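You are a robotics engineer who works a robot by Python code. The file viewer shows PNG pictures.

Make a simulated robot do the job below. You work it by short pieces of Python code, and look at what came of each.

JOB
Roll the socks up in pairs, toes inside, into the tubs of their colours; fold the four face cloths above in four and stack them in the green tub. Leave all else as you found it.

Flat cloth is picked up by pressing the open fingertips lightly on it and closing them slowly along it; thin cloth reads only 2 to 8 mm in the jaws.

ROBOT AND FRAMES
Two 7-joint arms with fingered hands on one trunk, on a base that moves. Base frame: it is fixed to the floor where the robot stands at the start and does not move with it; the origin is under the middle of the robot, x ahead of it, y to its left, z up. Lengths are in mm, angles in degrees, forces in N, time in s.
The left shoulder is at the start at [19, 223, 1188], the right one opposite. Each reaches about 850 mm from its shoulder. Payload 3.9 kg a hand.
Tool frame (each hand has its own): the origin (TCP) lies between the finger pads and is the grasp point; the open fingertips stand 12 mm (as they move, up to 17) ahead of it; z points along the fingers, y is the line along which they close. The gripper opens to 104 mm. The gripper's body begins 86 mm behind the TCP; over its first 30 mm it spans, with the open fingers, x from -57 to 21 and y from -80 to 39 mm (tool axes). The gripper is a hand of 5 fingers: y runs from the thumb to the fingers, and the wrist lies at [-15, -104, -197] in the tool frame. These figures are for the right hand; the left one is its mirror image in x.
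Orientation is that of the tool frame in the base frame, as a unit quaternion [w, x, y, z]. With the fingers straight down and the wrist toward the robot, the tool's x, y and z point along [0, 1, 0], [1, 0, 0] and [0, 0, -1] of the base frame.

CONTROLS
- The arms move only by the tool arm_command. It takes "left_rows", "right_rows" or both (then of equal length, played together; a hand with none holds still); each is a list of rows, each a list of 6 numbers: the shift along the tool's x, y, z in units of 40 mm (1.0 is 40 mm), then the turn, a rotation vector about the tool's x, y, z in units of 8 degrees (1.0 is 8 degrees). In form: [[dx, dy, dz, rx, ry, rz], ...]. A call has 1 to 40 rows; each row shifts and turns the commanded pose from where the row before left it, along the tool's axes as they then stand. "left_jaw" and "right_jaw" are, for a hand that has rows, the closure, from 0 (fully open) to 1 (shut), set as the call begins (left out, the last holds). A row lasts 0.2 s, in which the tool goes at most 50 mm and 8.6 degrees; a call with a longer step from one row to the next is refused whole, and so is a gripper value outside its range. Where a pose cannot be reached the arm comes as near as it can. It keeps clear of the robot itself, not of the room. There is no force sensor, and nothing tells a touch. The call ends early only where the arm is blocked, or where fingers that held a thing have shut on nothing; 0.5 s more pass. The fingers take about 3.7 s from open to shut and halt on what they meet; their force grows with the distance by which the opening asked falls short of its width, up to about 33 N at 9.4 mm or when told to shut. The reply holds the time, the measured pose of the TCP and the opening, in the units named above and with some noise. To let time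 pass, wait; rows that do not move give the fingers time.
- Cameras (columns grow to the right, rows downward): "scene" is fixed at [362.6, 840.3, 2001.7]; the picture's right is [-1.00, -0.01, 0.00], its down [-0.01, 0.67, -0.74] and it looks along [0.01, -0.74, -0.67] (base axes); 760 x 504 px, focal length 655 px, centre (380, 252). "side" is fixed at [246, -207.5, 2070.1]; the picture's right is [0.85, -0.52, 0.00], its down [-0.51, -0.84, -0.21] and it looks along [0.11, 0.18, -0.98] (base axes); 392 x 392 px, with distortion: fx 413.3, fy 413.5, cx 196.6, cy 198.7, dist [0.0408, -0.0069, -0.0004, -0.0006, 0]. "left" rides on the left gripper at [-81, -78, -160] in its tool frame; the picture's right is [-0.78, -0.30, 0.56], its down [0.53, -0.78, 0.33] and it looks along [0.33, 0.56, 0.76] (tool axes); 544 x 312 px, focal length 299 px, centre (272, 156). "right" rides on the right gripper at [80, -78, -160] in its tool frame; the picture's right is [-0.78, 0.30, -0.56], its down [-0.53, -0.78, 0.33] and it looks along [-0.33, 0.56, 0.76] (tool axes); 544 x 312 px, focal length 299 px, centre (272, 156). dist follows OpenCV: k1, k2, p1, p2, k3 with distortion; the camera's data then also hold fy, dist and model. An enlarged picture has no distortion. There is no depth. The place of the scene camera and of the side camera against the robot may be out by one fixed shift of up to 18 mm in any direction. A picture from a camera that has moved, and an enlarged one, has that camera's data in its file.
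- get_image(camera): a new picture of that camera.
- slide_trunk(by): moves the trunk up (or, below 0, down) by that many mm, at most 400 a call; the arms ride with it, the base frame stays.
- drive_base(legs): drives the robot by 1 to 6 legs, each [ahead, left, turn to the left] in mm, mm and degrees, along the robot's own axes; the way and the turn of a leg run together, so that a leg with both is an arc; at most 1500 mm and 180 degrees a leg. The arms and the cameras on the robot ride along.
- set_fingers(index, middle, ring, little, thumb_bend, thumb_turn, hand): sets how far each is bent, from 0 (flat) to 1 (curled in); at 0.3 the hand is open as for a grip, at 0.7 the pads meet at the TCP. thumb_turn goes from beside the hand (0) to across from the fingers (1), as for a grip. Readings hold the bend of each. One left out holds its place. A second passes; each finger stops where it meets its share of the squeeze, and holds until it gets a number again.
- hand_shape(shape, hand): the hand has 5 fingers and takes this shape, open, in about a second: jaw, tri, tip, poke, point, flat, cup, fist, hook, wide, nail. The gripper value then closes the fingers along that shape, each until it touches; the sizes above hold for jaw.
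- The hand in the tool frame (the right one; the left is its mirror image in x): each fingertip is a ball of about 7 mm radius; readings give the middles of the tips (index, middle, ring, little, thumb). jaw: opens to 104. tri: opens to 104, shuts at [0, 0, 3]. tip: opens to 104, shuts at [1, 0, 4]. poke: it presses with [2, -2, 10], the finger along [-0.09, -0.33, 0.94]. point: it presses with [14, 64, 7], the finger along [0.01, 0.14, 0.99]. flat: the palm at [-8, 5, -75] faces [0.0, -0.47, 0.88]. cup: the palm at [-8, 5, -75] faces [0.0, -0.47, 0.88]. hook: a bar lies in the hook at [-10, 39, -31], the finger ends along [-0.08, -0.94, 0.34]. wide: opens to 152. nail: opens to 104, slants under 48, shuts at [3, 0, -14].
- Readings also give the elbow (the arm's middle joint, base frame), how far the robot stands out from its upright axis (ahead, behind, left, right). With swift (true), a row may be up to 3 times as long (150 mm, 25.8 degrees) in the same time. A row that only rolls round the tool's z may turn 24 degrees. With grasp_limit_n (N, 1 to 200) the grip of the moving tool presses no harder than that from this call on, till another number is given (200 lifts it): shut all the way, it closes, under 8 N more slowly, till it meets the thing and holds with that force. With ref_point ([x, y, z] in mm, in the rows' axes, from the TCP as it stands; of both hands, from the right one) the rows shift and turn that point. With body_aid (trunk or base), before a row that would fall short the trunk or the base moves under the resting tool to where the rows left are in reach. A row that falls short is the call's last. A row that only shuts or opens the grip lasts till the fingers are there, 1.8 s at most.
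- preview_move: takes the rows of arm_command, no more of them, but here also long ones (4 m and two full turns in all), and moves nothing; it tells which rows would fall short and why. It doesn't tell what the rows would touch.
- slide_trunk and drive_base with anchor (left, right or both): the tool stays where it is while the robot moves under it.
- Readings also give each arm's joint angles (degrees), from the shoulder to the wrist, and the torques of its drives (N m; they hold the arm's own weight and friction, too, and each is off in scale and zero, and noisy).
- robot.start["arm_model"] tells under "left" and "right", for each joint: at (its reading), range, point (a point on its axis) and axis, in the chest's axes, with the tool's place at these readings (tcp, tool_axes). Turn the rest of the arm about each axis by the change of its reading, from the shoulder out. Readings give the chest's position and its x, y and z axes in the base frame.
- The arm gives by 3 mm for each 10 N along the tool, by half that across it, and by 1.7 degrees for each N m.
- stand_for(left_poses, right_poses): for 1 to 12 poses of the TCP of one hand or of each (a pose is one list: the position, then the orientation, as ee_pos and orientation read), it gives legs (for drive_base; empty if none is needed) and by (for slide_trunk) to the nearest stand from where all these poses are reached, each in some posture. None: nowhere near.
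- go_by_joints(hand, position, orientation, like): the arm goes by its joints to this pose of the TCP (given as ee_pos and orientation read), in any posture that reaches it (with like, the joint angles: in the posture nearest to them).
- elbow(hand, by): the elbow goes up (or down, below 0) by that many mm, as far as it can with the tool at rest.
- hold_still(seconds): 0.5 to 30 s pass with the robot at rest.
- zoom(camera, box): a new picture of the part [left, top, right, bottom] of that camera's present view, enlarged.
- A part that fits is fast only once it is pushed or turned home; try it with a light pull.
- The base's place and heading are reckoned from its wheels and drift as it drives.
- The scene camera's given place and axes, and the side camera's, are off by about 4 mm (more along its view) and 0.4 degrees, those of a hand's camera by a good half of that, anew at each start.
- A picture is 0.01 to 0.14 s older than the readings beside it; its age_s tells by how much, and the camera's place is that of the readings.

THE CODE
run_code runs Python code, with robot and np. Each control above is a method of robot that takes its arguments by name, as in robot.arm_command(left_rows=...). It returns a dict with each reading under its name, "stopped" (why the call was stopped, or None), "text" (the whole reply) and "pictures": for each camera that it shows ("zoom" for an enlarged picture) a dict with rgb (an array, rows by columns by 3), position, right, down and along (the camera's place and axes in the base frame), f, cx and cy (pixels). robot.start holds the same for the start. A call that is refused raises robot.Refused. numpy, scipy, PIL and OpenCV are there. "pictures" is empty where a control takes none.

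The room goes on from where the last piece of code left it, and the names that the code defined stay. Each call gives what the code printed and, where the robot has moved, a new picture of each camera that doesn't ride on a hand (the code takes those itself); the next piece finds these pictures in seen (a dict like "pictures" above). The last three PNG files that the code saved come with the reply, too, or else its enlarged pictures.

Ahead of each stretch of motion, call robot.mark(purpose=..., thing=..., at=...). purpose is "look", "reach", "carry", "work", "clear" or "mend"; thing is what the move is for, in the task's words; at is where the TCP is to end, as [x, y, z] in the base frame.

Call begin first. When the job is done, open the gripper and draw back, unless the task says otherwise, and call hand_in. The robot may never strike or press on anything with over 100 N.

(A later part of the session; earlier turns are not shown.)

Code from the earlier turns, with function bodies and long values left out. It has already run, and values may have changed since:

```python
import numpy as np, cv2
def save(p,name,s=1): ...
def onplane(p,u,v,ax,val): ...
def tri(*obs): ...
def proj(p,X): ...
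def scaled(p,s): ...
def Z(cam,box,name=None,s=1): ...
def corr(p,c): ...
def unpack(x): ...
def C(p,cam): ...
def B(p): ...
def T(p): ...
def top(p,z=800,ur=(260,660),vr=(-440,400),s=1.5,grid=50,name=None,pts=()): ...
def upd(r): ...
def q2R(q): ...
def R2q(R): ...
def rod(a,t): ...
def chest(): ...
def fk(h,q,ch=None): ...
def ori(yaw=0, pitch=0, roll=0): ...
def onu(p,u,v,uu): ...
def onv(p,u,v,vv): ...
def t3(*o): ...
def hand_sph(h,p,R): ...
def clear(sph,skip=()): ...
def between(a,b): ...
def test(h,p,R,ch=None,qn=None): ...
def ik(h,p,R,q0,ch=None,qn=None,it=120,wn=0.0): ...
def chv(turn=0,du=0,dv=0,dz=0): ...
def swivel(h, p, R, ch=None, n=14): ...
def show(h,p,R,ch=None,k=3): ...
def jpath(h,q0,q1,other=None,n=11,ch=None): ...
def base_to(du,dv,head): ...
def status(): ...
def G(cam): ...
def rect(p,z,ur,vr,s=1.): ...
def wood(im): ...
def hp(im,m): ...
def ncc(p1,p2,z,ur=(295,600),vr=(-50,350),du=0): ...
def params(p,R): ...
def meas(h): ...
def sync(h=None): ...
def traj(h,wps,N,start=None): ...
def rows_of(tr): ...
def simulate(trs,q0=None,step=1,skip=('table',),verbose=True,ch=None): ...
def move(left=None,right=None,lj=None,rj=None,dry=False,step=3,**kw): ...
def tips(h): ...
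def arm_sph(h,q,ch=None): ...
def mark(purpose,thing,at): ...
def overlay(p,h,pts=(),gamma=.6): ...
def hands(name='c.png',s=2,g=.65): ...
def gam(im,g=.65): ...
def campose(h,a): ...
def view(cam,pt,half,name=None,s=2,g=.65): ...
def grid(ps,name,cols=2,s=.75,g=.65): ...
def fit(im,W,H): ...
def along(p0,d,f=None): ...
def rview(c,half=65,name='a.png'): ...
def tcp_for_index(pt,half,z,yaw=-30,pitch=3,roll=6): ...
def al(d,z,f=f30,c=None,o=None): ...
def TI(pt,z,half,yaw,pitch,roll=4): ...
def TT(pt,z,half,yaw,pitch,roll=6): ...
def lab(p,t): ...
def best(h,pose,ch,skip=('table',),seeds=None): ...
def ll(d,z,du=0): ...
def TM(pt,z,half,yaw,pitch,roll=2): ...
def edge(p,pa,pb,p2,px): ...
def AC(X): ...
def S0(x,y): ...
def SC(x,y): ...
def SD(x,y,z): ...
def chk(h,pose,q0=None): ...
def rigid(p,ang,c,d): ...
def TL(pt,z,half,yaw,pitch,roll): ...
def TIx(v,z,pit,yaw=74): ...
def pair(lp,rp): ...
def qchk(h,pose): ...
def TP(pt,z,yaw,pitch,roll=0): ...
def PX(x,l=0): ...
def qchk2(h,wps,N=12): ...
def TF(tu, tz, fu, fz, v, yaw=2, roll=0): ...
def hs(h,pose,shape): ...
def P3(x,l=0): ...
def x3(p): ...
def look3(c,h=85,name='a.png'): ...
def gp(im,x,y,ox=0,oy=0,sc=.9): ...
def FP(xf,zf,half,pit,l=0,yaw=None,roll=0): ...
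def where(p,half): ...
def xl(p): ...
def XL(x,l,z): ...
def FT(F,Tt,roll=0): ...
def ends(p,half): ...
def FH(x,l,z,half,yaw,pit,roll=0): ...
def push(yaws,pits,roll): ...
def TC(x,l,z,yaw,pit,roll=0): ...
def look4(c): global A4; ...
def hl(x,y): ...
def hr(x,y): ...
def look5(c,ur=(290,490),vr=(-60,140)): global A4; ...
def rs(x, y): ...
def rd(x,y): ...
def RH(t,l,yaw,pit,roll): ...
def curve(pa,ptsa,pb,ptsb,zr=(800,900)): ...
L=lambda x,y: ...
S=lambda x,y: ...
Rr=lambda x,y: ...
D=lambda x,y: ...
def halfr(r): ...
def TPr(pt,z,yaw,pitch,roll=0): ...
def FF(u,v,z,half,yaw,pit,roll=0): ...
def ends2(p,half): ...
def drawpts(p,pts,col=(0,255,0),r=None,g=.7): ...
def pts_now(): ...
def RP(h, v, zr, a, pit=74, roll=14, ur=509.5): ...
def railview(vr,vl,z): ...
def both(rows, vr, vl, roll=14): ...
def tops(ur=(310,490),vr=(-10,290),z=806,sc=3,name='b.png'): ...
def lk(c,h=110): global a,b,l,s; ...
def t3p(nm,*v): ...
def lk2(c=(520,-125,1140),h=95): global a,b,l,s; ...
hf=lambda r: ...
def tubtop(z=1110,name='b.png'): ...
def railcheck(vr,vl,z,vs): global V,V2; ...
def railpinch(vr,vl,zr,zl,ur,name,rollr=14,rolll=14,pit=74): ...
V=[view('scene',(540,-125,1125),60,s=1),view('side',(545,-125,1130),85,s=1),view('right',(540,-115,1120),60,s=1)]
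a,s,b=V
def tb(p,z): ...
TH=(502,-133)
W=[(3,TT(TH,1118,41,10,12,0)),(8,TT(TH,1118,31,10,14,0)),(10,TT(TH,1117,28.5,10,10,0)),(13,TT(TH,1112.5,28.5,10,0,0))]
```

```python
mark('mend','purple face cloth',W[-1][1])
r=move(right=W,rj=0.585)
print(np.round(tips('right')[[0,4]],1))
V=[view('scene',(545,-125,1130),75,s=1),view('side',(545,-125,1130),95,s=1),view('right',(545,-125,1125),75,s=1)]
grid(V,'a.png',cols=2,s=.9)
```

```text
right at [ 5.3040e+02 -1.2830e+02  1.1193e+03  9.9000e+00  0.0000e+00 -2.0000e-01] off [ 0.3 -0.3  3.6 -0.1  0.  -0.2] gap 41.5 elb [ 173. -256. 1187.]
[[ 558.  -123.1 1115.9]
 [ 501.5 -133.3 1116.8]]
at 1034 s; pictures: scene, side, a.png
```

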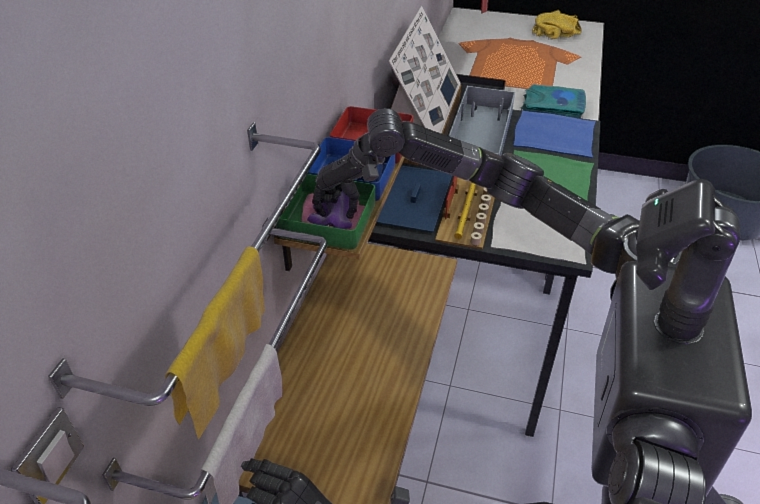

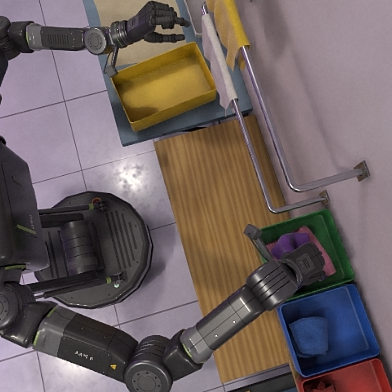

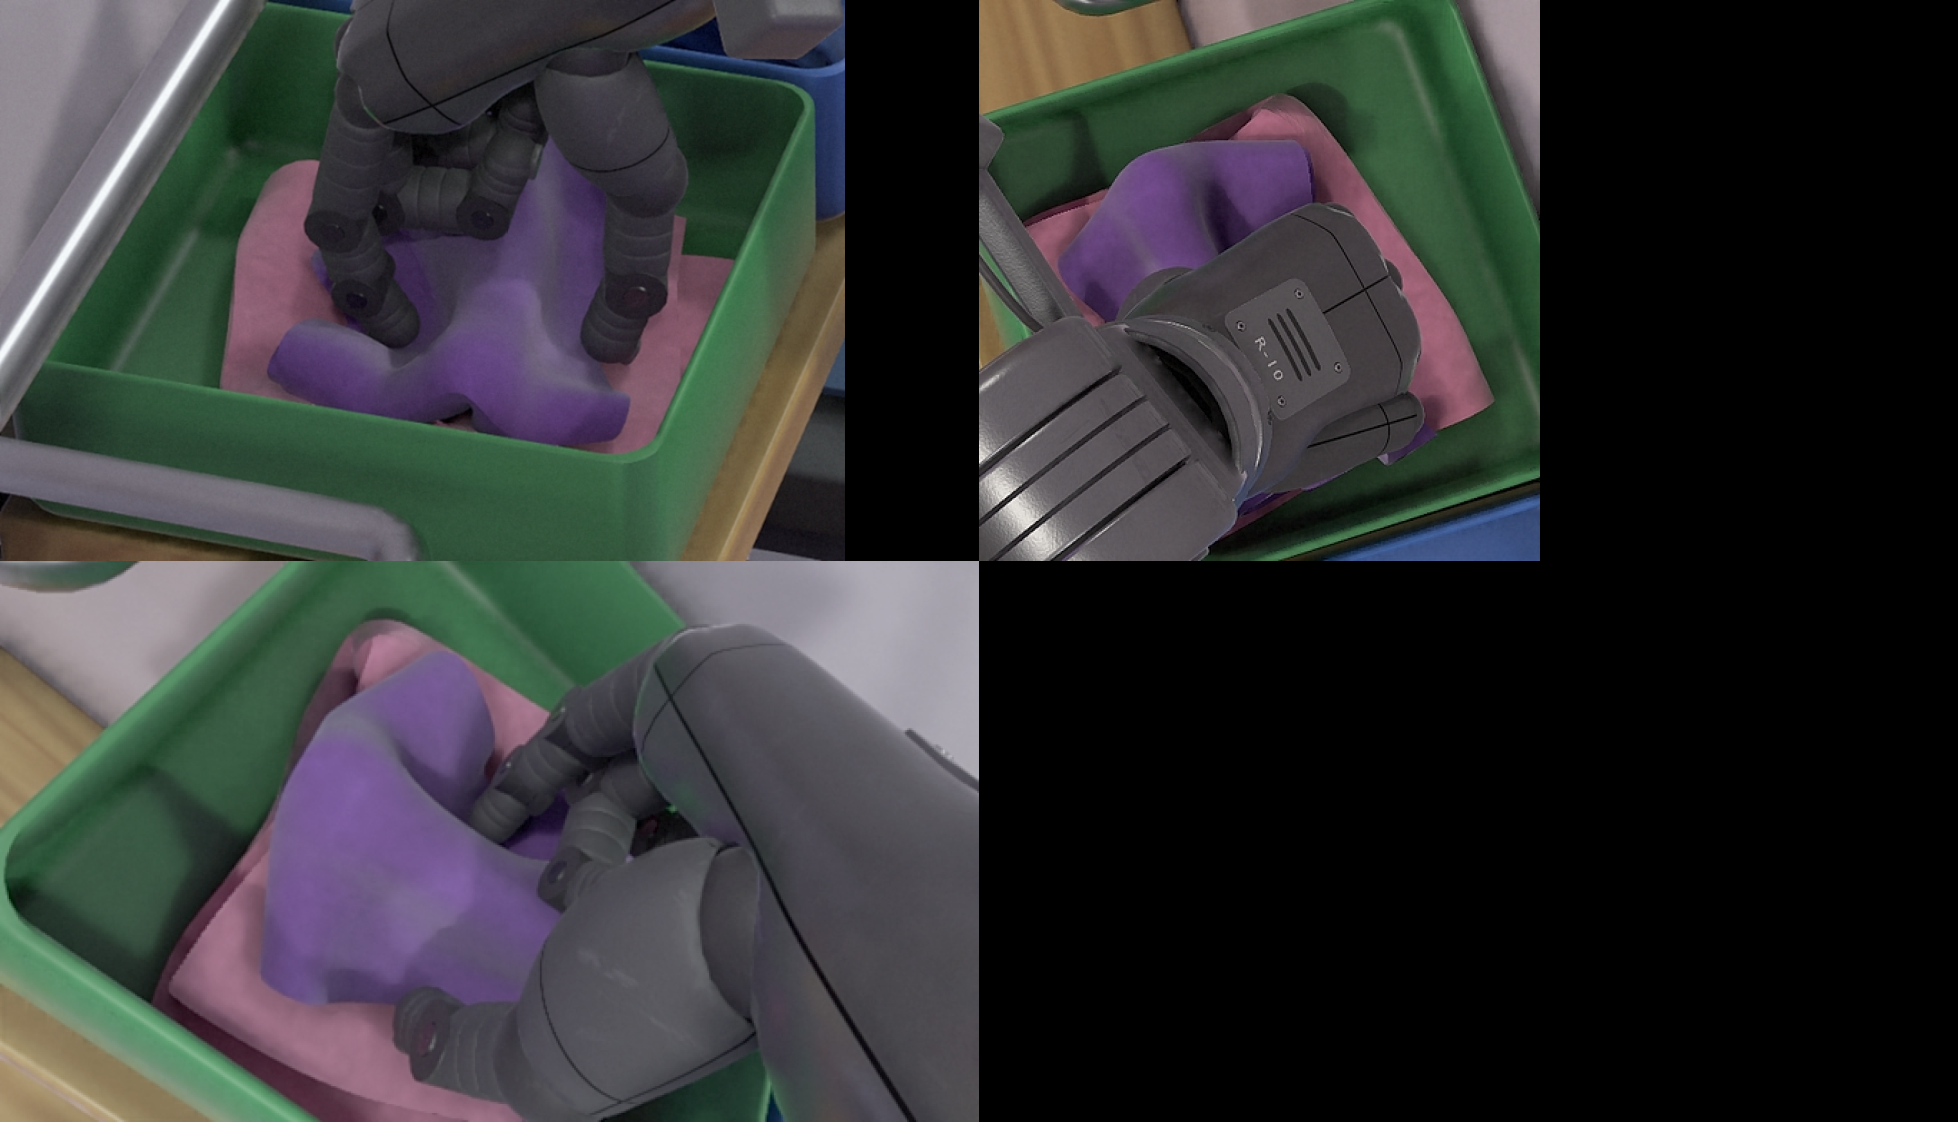

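```python
W=[(7,TT(TH,1113.3,47,10,0.3,0)),(9,TT(TH,1113.3,48,10,0.3,0))]
mark('mend','purple face cloth',W[-1][1])
r=move(right=W,rj=0.22)
print(np.round(tips('right')[[0,4]],1))
V=[view('scene',(545,-125,1130),75,s=1),view('side',(545,-125,1130),95,s=1),view('right',(545,-125,1125),75,s=1)]
grid(V,'a.png',cols=2,s=.9)
```

```text
right at [ 5.5020e+02 -1.2560e+02  1.1173e+03  1.0000e+01  1.0000e-01 -2.0000e-01] off [ 1.  -0.9  0.5  0.  -0.2 -0.2] gap 81.1 elb [ 184. -239. 1190.]
[[ 597.5 -117.2 1113.4]
 [ 502.  -134.8 1113.9]]
at 1037 s; pictures: scene, side, a.png
```

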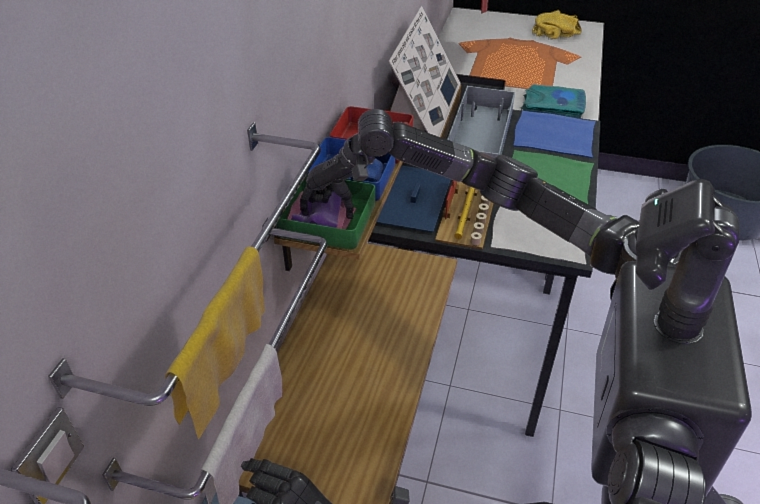

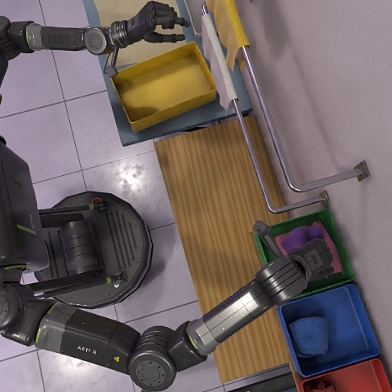

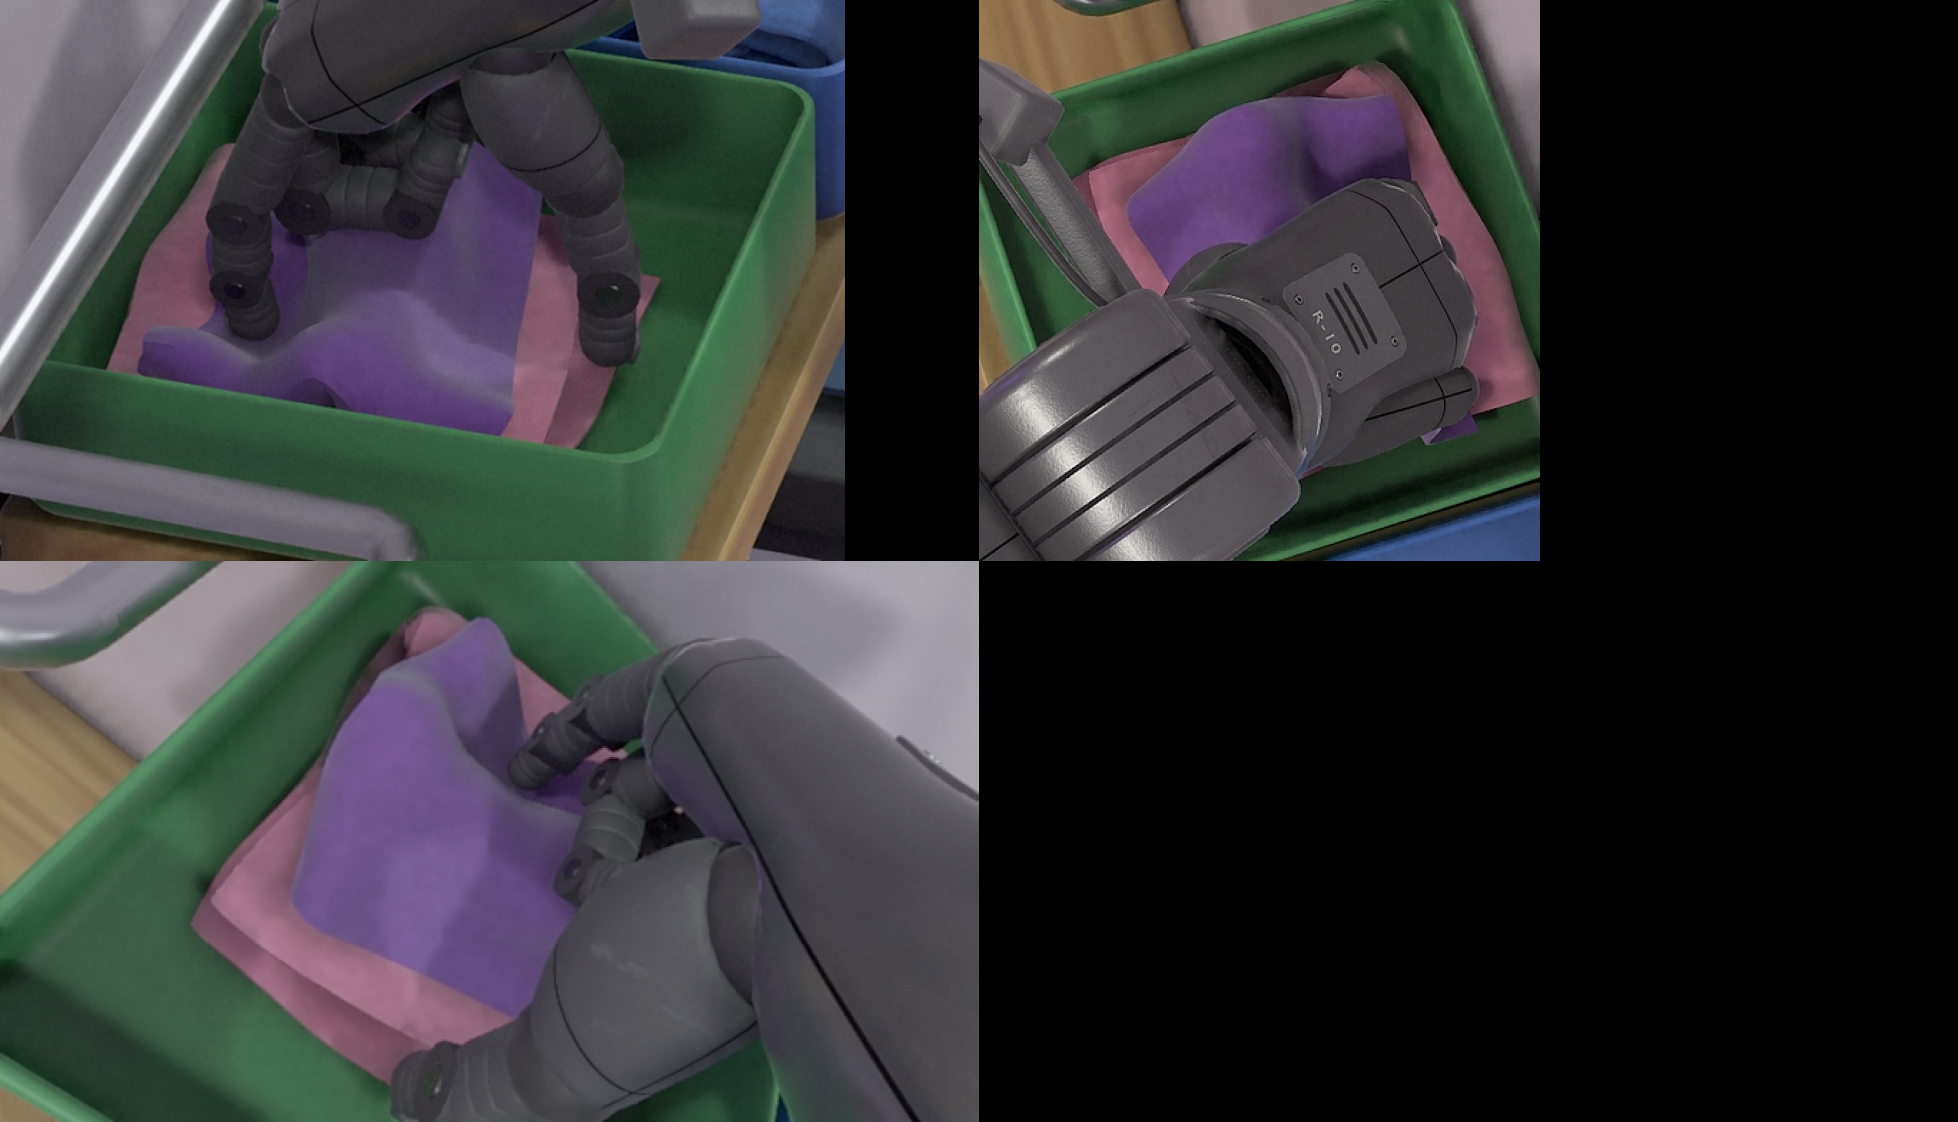

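```python
V=[view('scene',(560,-125,1125),70,s=1),view('side',(555,-125,1130),95,s=1),view('right',(550,-115,1120),75,s=1)]
a,s,b=V
def tb(p,z): return np.array(top(p,z=z,ur=(460,640),vr=(-210,-45),s=5,grid=10))
save(np.hstack([tb(a,1112),tb(b,1112)]),'a.png')
save(np.hstack([tb(s,1120)]),'b.png')
```

```text
at 1037 s; pictures: a.png, b.png
```

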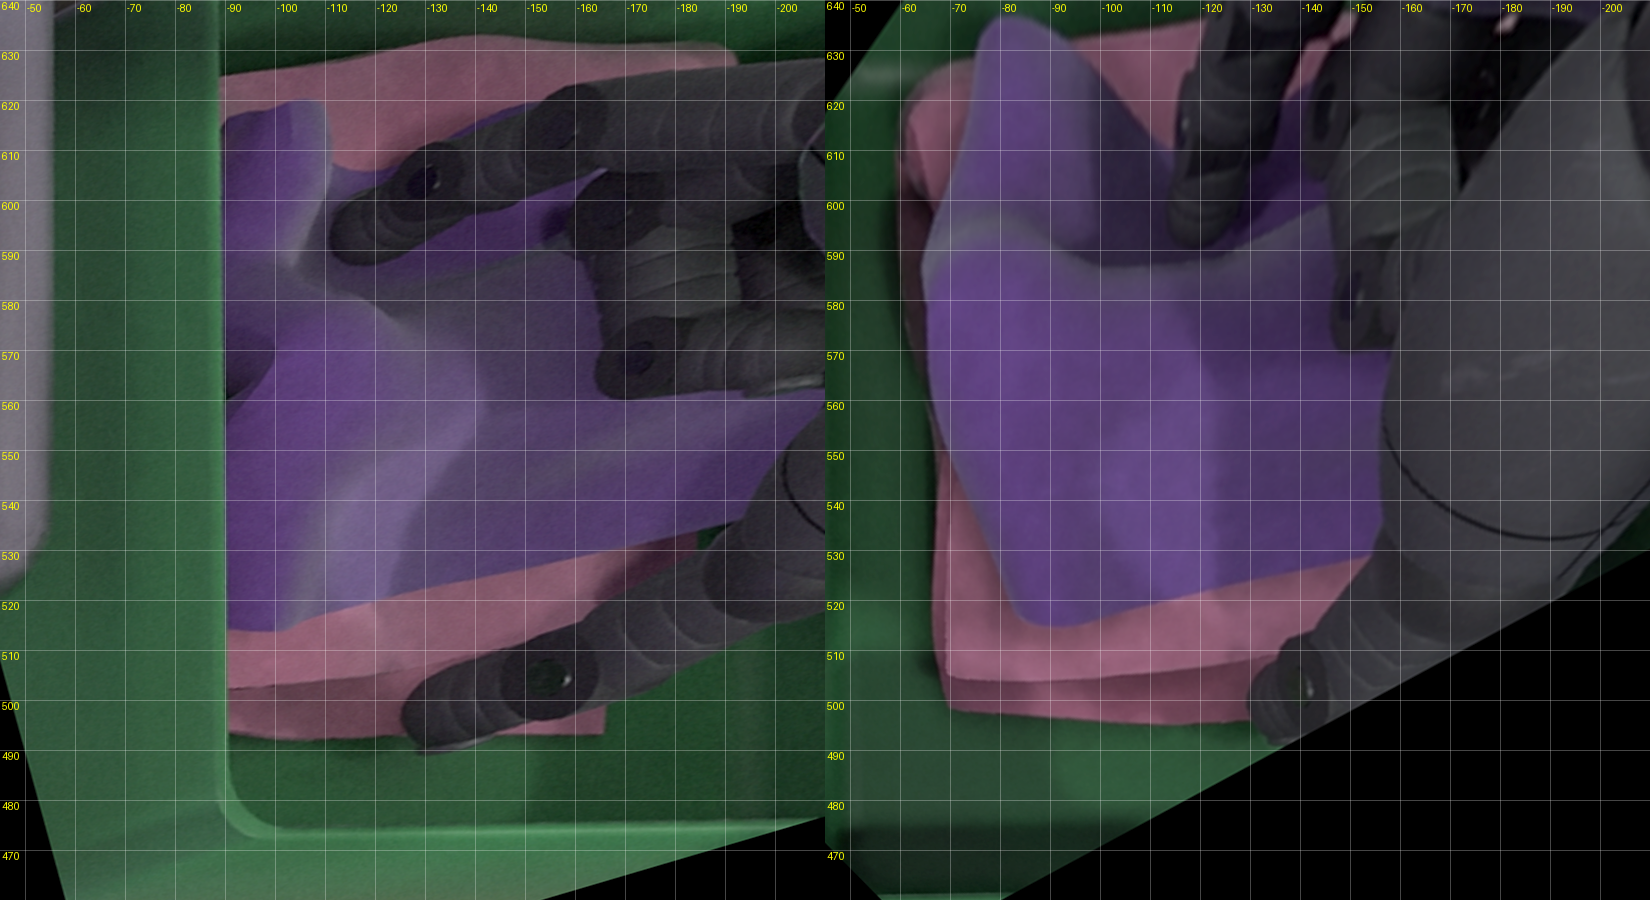

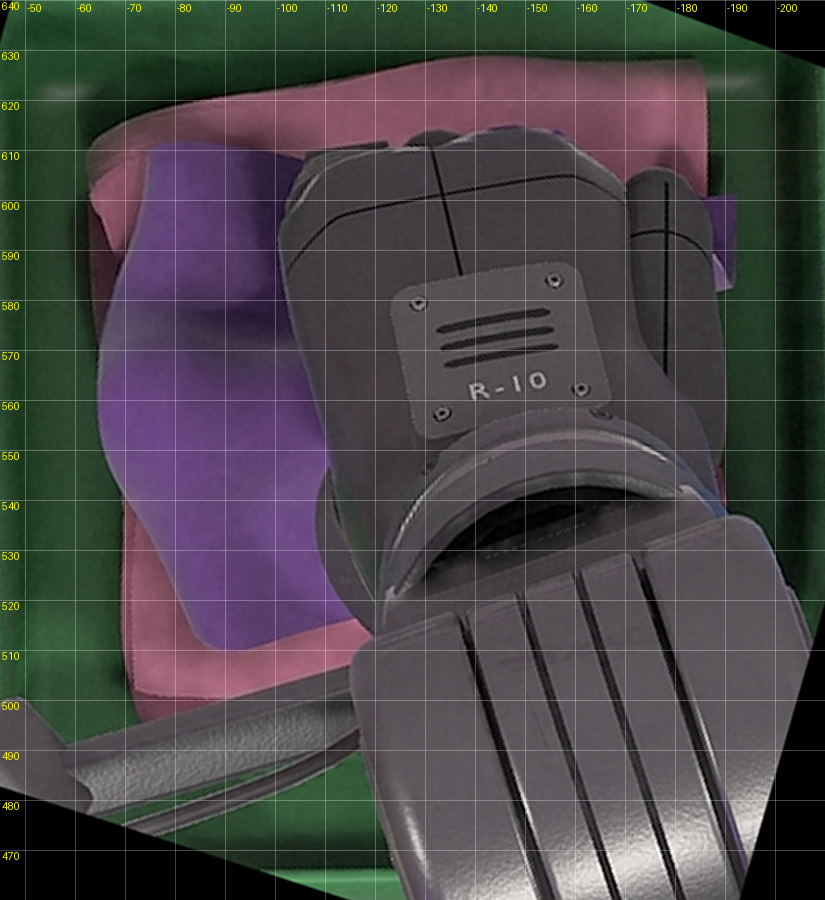

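```python
W=[(3,[552,-125,1137,10,1,0]),(8,[563,-124,1138,8,1,0]),(10,[563.5,-124,1131,8,0.5,0]),(13,[563.5,-124,1115.5,8,0,0])]
mark('mend','purple face cloth',W[-1][1])
r=move(right=W,rj=0.55)
print(np.round(tips('right')[[0,4]],1))
V=[view('scene',(560,-125,1130),75,s=1),view('side',(555,-125,1130),95,s=1),view('right',(555,-125,1125),75,s=1)]
grid(V,'a.png',cols=2,s=.9)
```

```text
right at [ 5.6420e+02 -1.2410e+02  1.1183e+03  8.0000e+00 -1.0000e-01 -3.0000e-01] off [ 0.7 -0.1  2.8  0.  -0.1 -0.3] gap 46.6 elb [ 194. -224. 1195.]
[[ 593.6 -120.3 1114.1]
 [ 533.4 -127.8 1115.9]]
at 1040 s; pictures: scene, side, a.png
```

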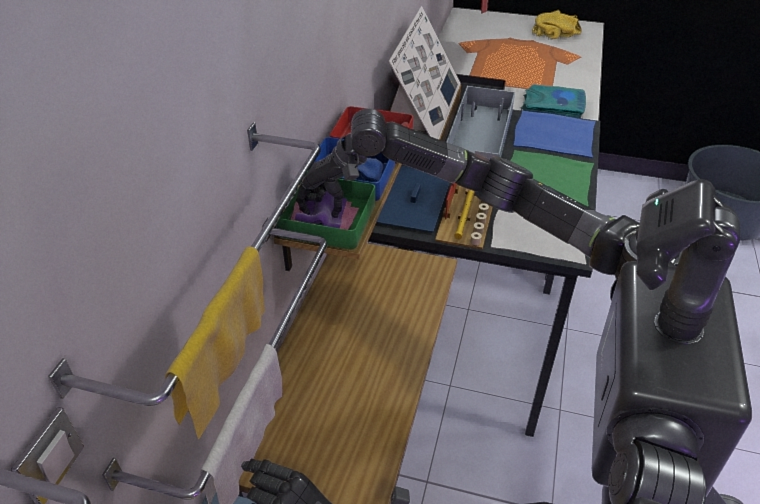

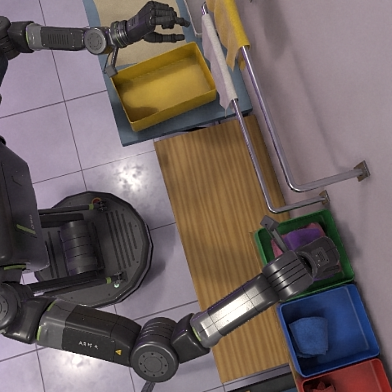

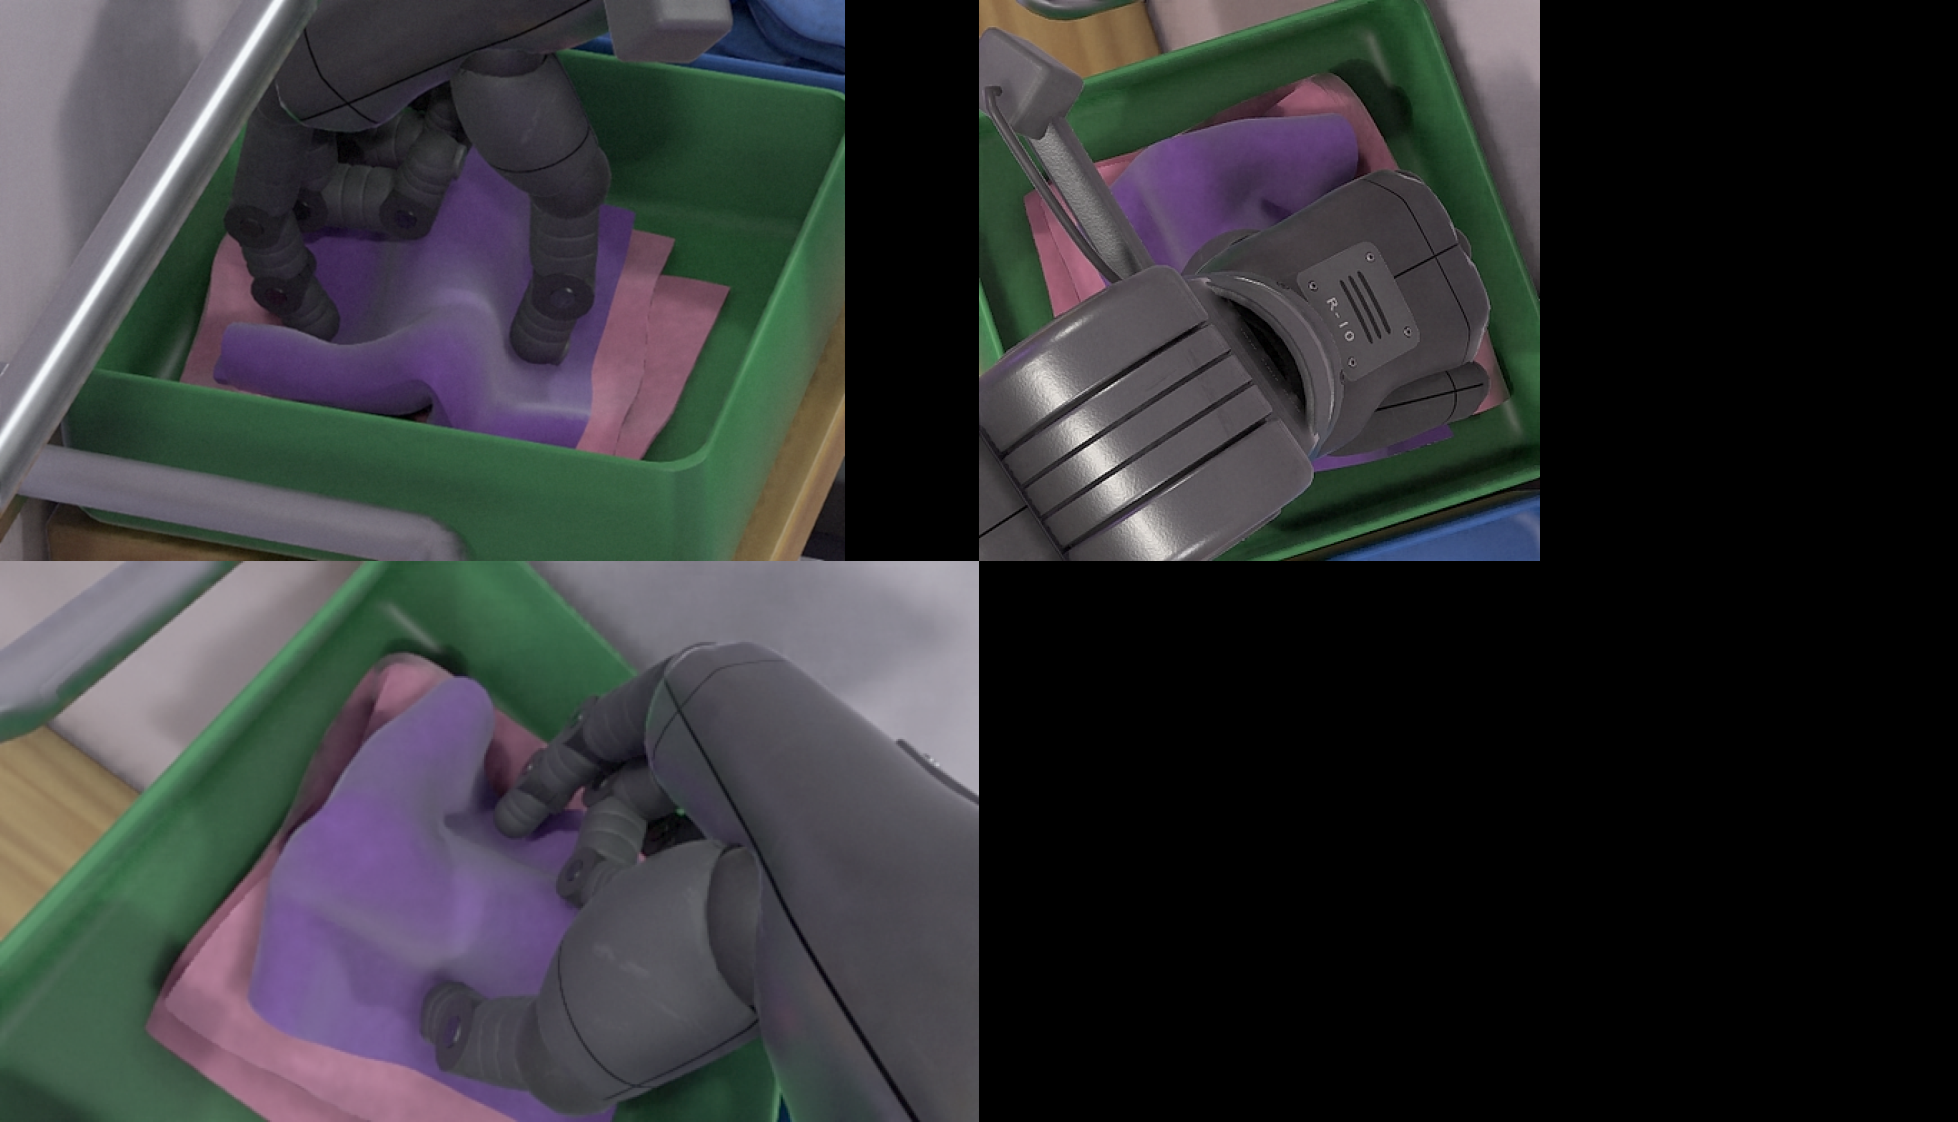

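```python
W=[(6,[549,-126,1114.8,8,0,0]),(8,[548,-126,1114.8,8,0,0])]
mark('mend','purple face cloth',W[-1][1])
r=move(right=W,rj=0.26)
print(np.round(tips('right')[[0,4]],1))
V=[view('scene',(560,-125,1130),75,s=1),view('side',(555,-125,1130),95,s=1),view('right',(555,-125,1125),75,s=1)]
grid(V,'a.png',cols=2,s=.9)
```

```text
right at [ 5.4920e+02 -1.2630e+02  1.1153e+03  8.1000e+00 -1.0000e-01 -3.0000e-01] off [ 1.2 -0.3  0.5  0.1 -0.1 -0.3] gap 63.1 elb [ 183. -241. 1192.]
[[ 586.6 -121.4 1111.3]
 [ 512.8 -131.6 1112. ]]
at 1042 s; pictures: scene, side, a.png
```

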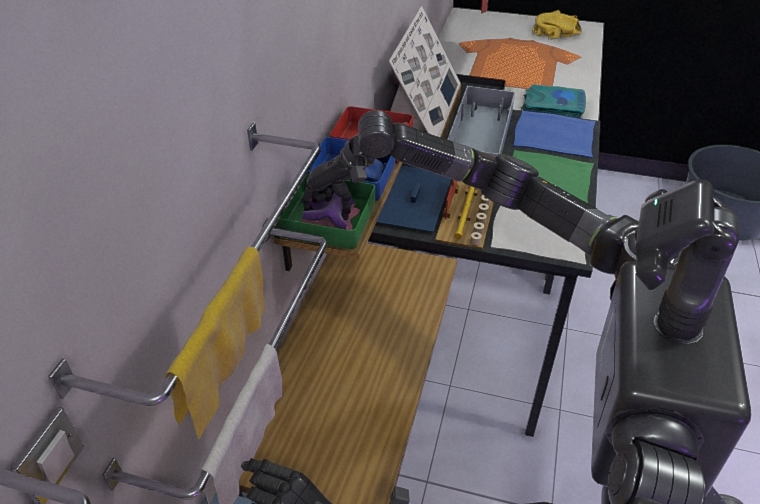

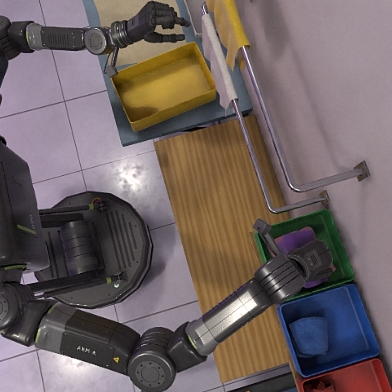

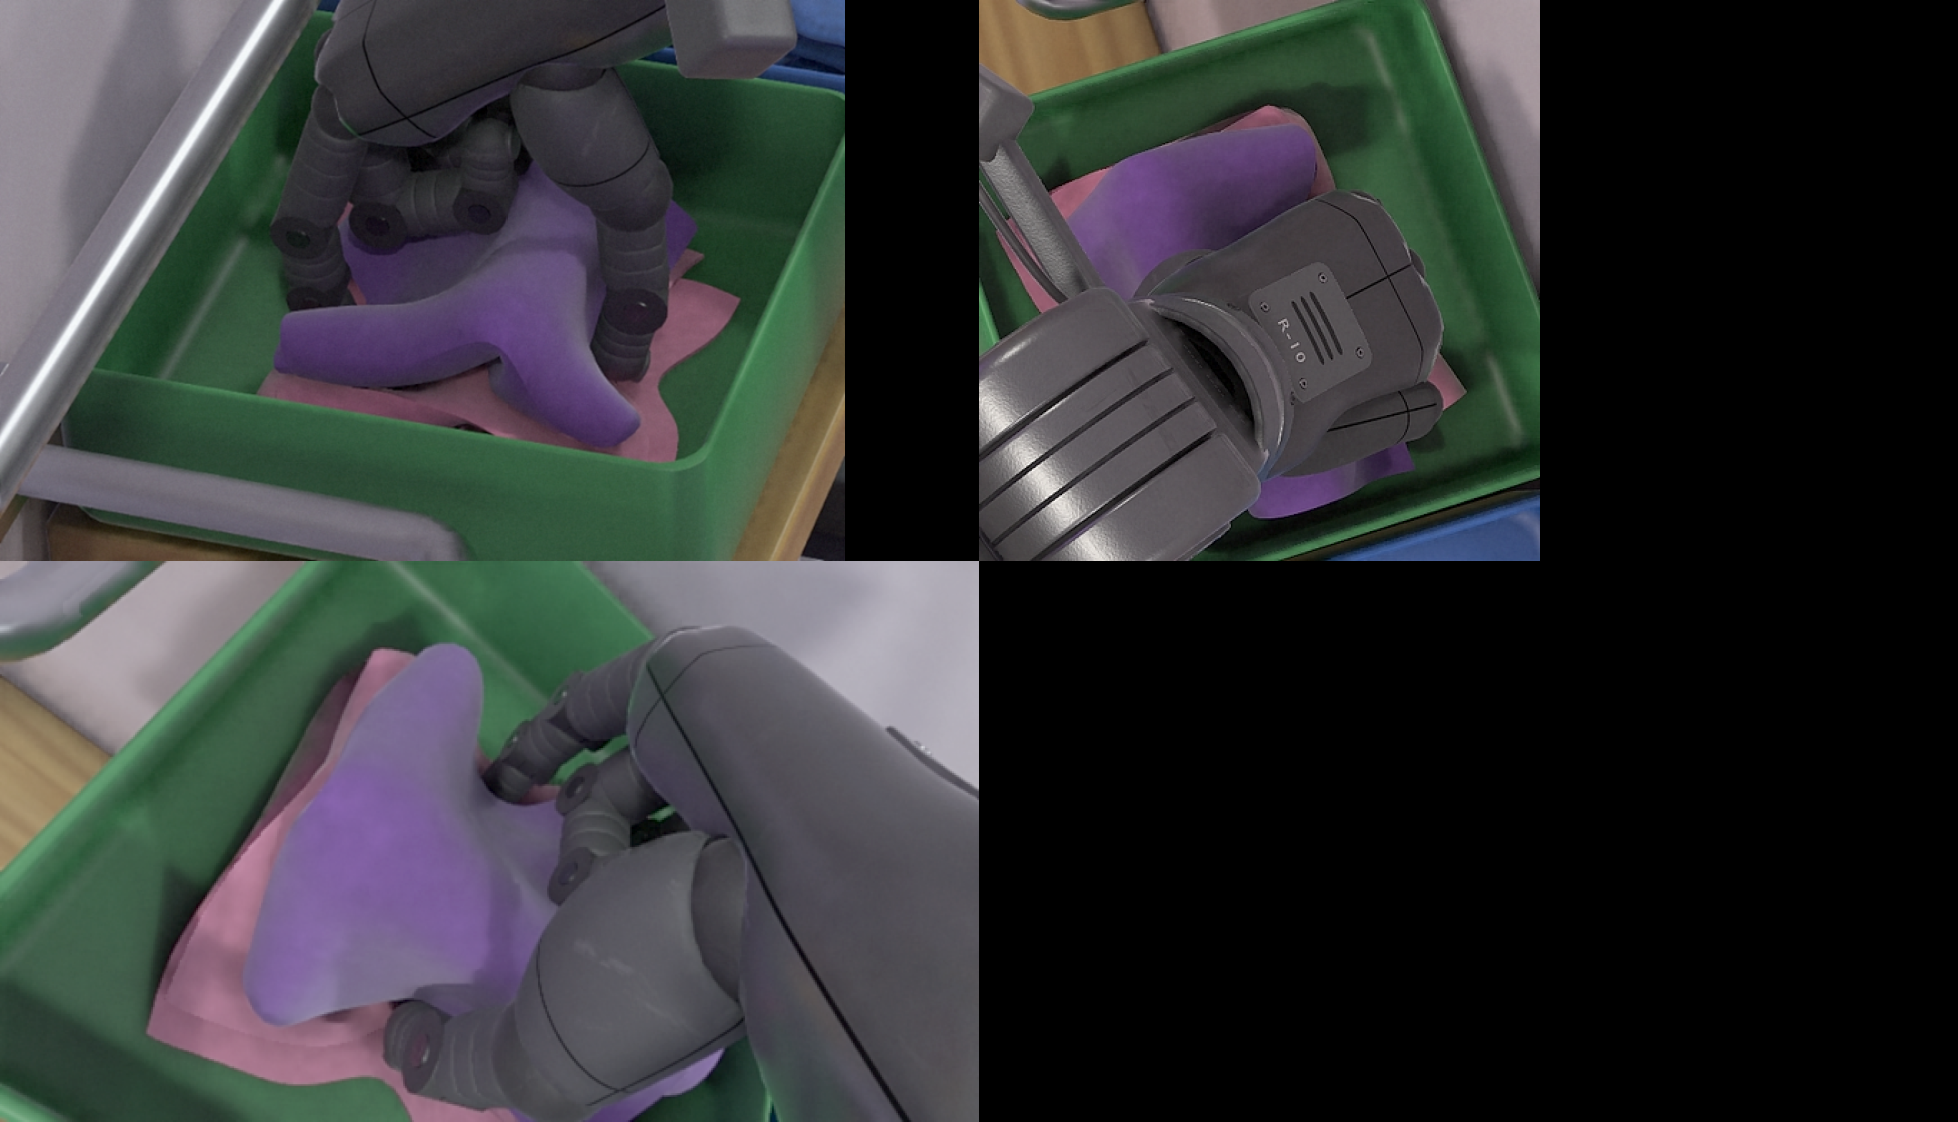

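```python
print(r['text'])
print([k for k in r.keys()])
```

```text
t: 1041.9
left_ee_pos: [556.0, 358.8, 1133.8]
left_orientation: [0.536, 0.674, 0.422, 0.284]
left_finger_gap: 35.5
left_shape: tip
left_bend: [0.56, 0.93, 0.95, 0.96, 0.56, 1.0]
left_fingertips: [[0.5, 24.8, 3.7], [8.7, -3.9, -46.9], [24.9, -7.5, -55.2], [35.8, -7.9, -61.7], [0.3, -25.0, 3.5]]
left_joint angles: [12.3, 60.9, -11.2, 113.9, 116.8, 16.9, -52.9]
left_joint torques: [8.76, 10.34, 6.11, 2.7, -0.15, 0.56, 0.03]
left_elbow: [136.0, 660.0, 1032.0]
right_ee_pos: [496.4, -266.7, 1115.3]
right_orientation: [0.001, 0.75, 0.661, -0.003]
right_finger_gap: 63.1
right_shape: tip
right_bend: [0.45, 0.99, 1.0, 1.0, 0.46, 1.0]
right_fingertips: [[-0.4, 37.7, 3.9], [-8.9, -3.9, -54.2], [-24.6, -6.9, -63.4], [-34.8, -6.9, -69.1], [-0.1, -36.8, 3.4]]
right_joint angles: [90.3, 36.9, -60.3, 62.4, 66.0, -78.8, 12.7]
right_joint torques: [15.47, 1.22, 4.23, 0.6, -0.07, 0.37, -0.21]
right_elbow: [113.0, -281.0, 1192.0]
right joints allow a turn about the tool's z of: [90.0, -50.0]
trunk travel left (down, up): [-304.0, 87.0]
robot x, y, heading: [-64.7, 189.6, -15.1]
stands out: [710.0, 360.0, 590.0, 480.0]
chest position: [-81.3, 193.5, 1189.0]
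chest axes: [[0.9647, -0.2616, -0.0305], [0.2617, 0.9652, -0.0007], [0.0296, -0.0073, 0.9995]]
['stopped', 'text', 't', 'left_ee_pos', 'left_orientation', 'left_finger_gap', 'left_shape', 'left_bend', 'left_fingertips', 'left_joint angles', 'left_joint torques', 'left_elbow', 'right_ee_pos', 'right_orientation', 'right_finger_gap', 'right_shape', 'right_bend', 'right_fingertips', 'right_joint angles', 'right_joint torques', 'right_elbow', "right joints allow a turn about the tool's z of", 'trunk travel left (down, up)', 'robot x, y, heading', 'stands out', 'chest position', 'chest axes', 'pictures']
at 1042 s; pictures: none, as the robot has not moved
```

```python
V=[view('scene',(580,-125,1120),40,s=1),view('scene',(515,-128,1120),40,s=1),view('right',(580,-120,1115),35,s=1),view('right',(512,-125,1115),40,s=1)]
grid(V,'a.png',cols=2,s=.9)
V=[view('scene',(550,-125,1125),70,s=1),view('side',(550,-125,1130),95,s=1),view('right',(545,-115,1120),75,s=1)]
a,s,b=V
save(np.hstack([tb(a,1108),tb(b,1108)]),'b.png')
rr=robot.get_image(camera='right');print(rr.get('right_finger_gap'),rr.get('t'))
```

```text
None None
at 1042 s; pictures: a.png, b.png
```

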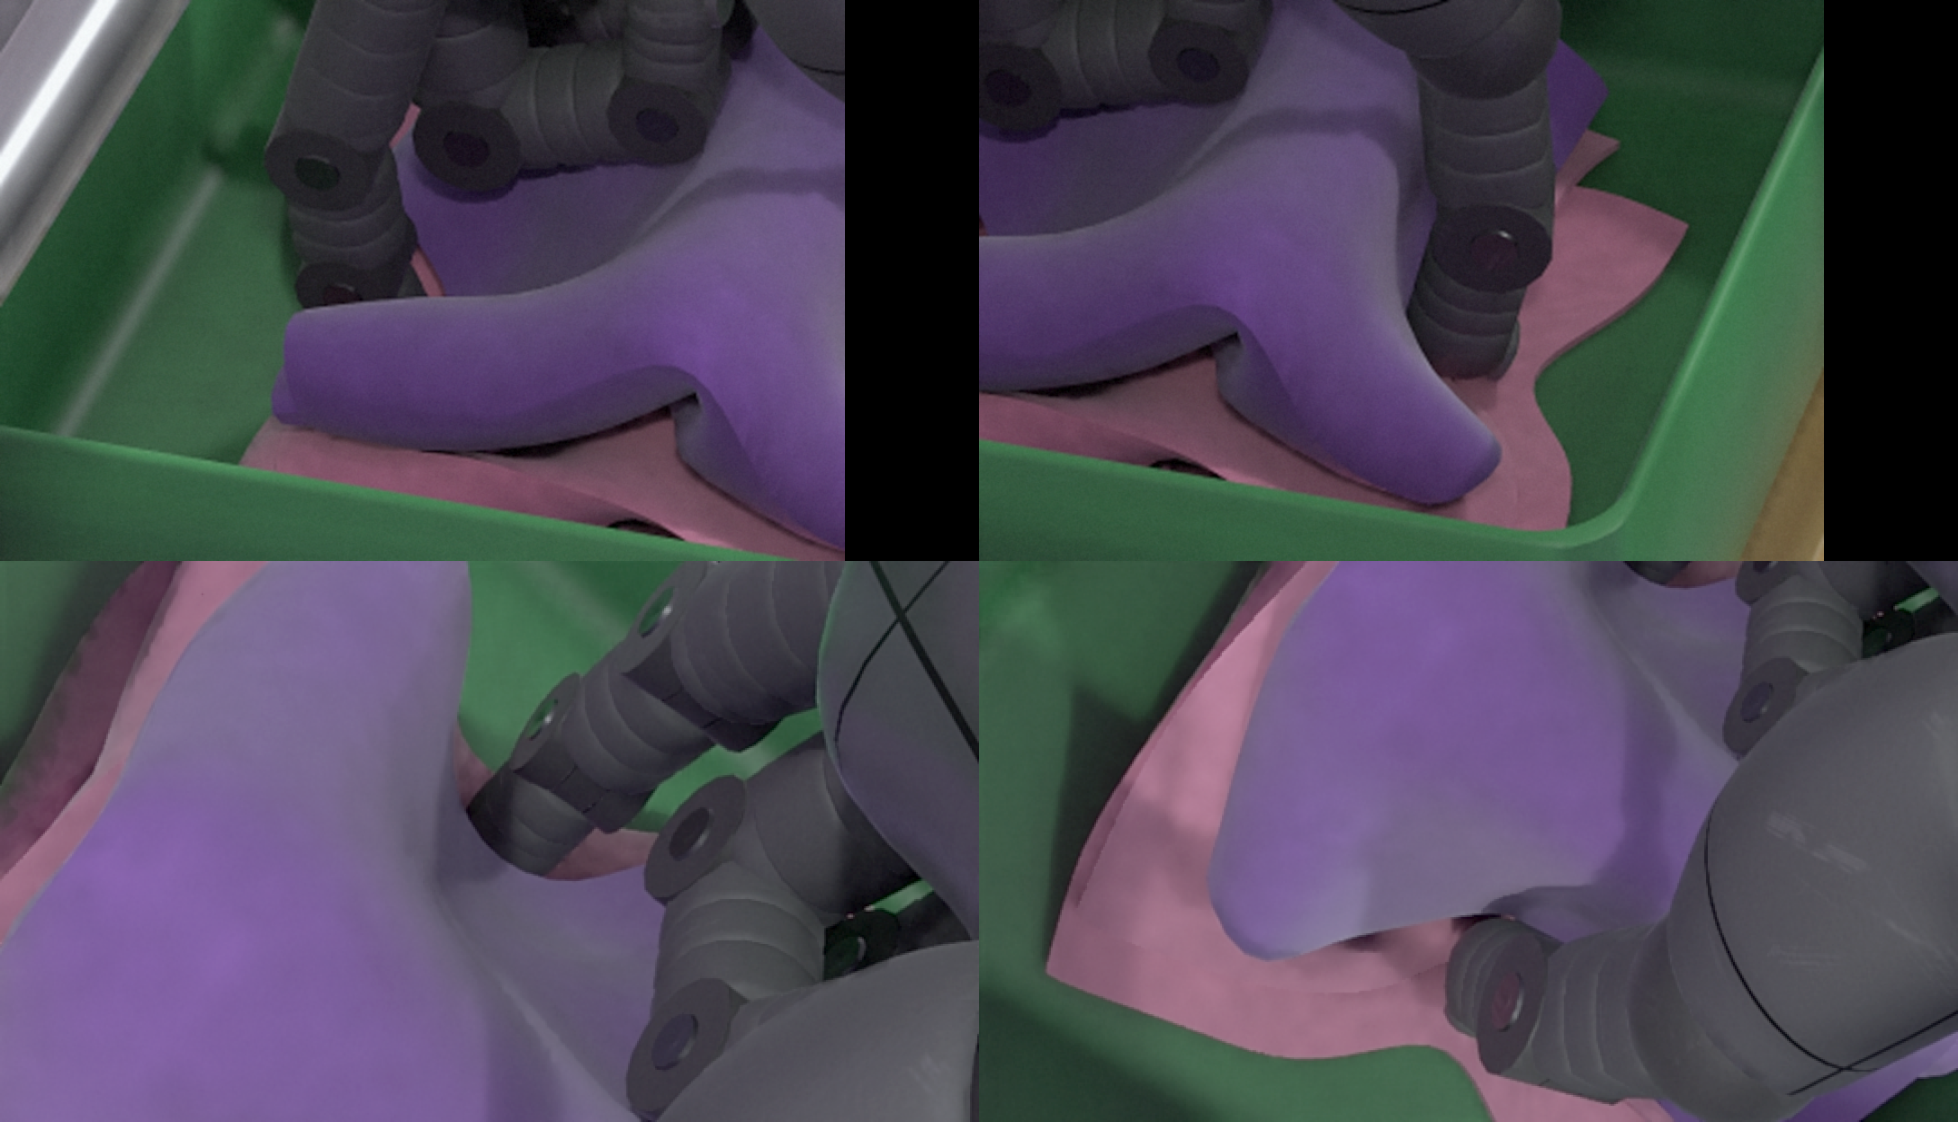

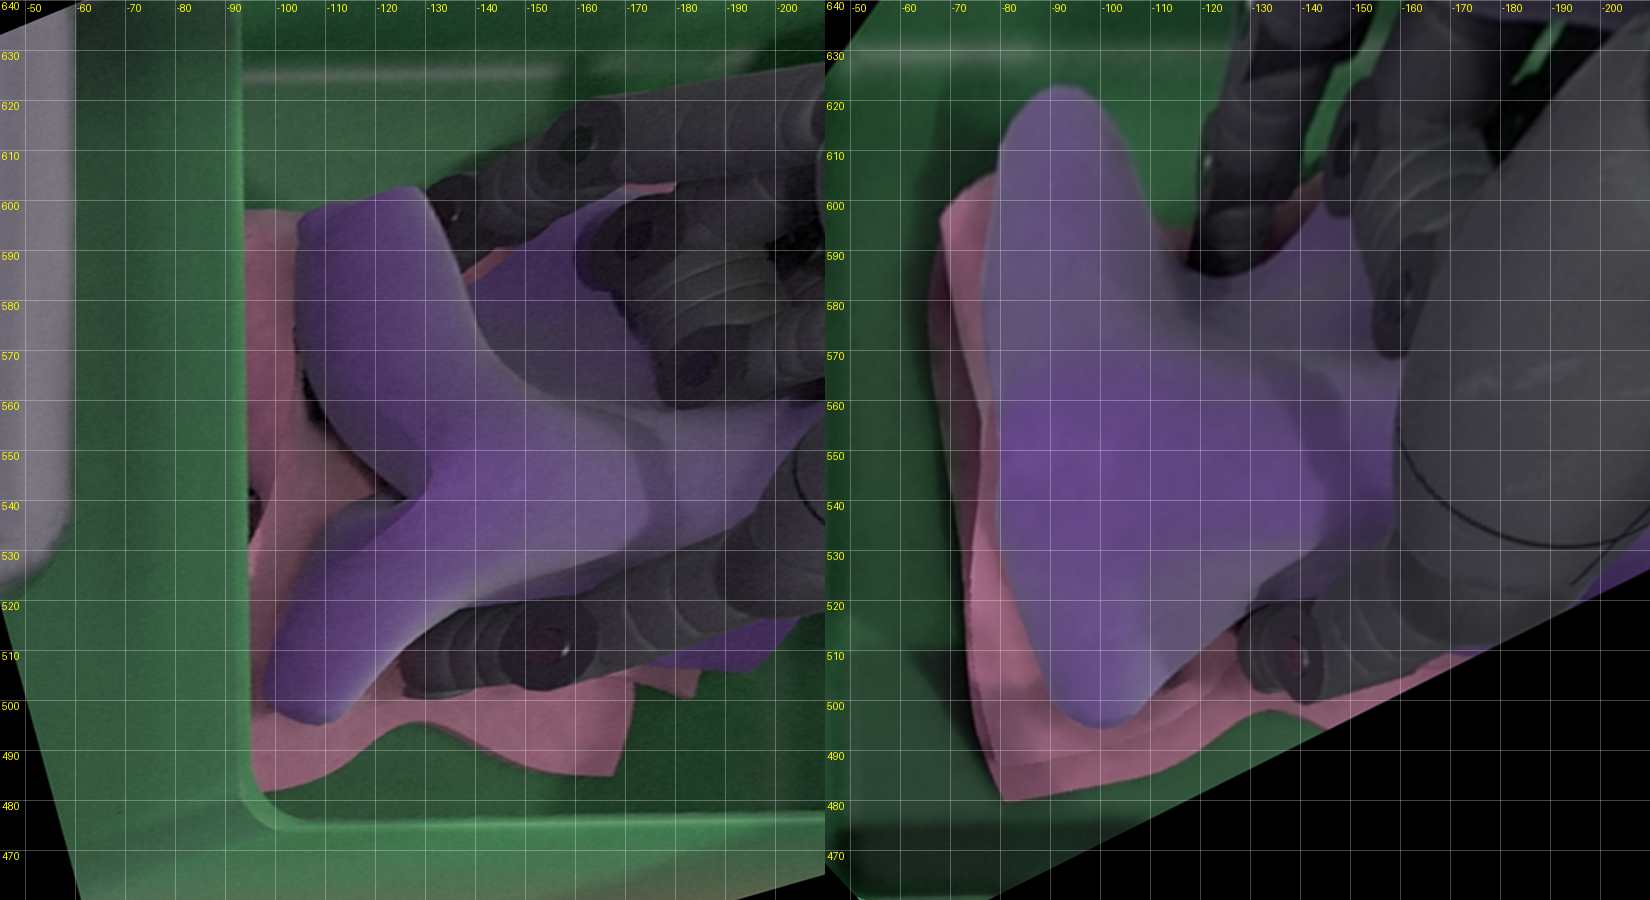

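```python
mark('mend','purple face cloth',[490,-165,1200])
r=move(right=[(4,[548,-127,1135,8,1,0]),(8,[540,-135,1178,4,5,0]),(13,[490,-170,1205,-10,15,0])])
print(np.round(tips('right')[[0,4]],1))
V=[view('scene',(550,-125,1125),80,s=1),view('side',(550,-125,1130),100,s=1),view('right',(545,-125,1120),85,s=1)]
grid(V,'a.png',cols=2,s=.9);a,s,b=V
tubtop(1115)
```

```text
right at [ 4.9080e+02 -1.7060e+02  1.2046e+03 -9.8000e+00  1.4900e+01 -4.0000e-01] off [ 0.8 -0.6 -0.4  0.2 -0.1 -0.4] gap 79.0 elb [ 127. -303. 1205.]
[[ 535.1 -178.4 1211.3]
 [ 448.7 -163.1 1190.3]]
at 1045 s; pictures: scene, side, a.png, b.png
```

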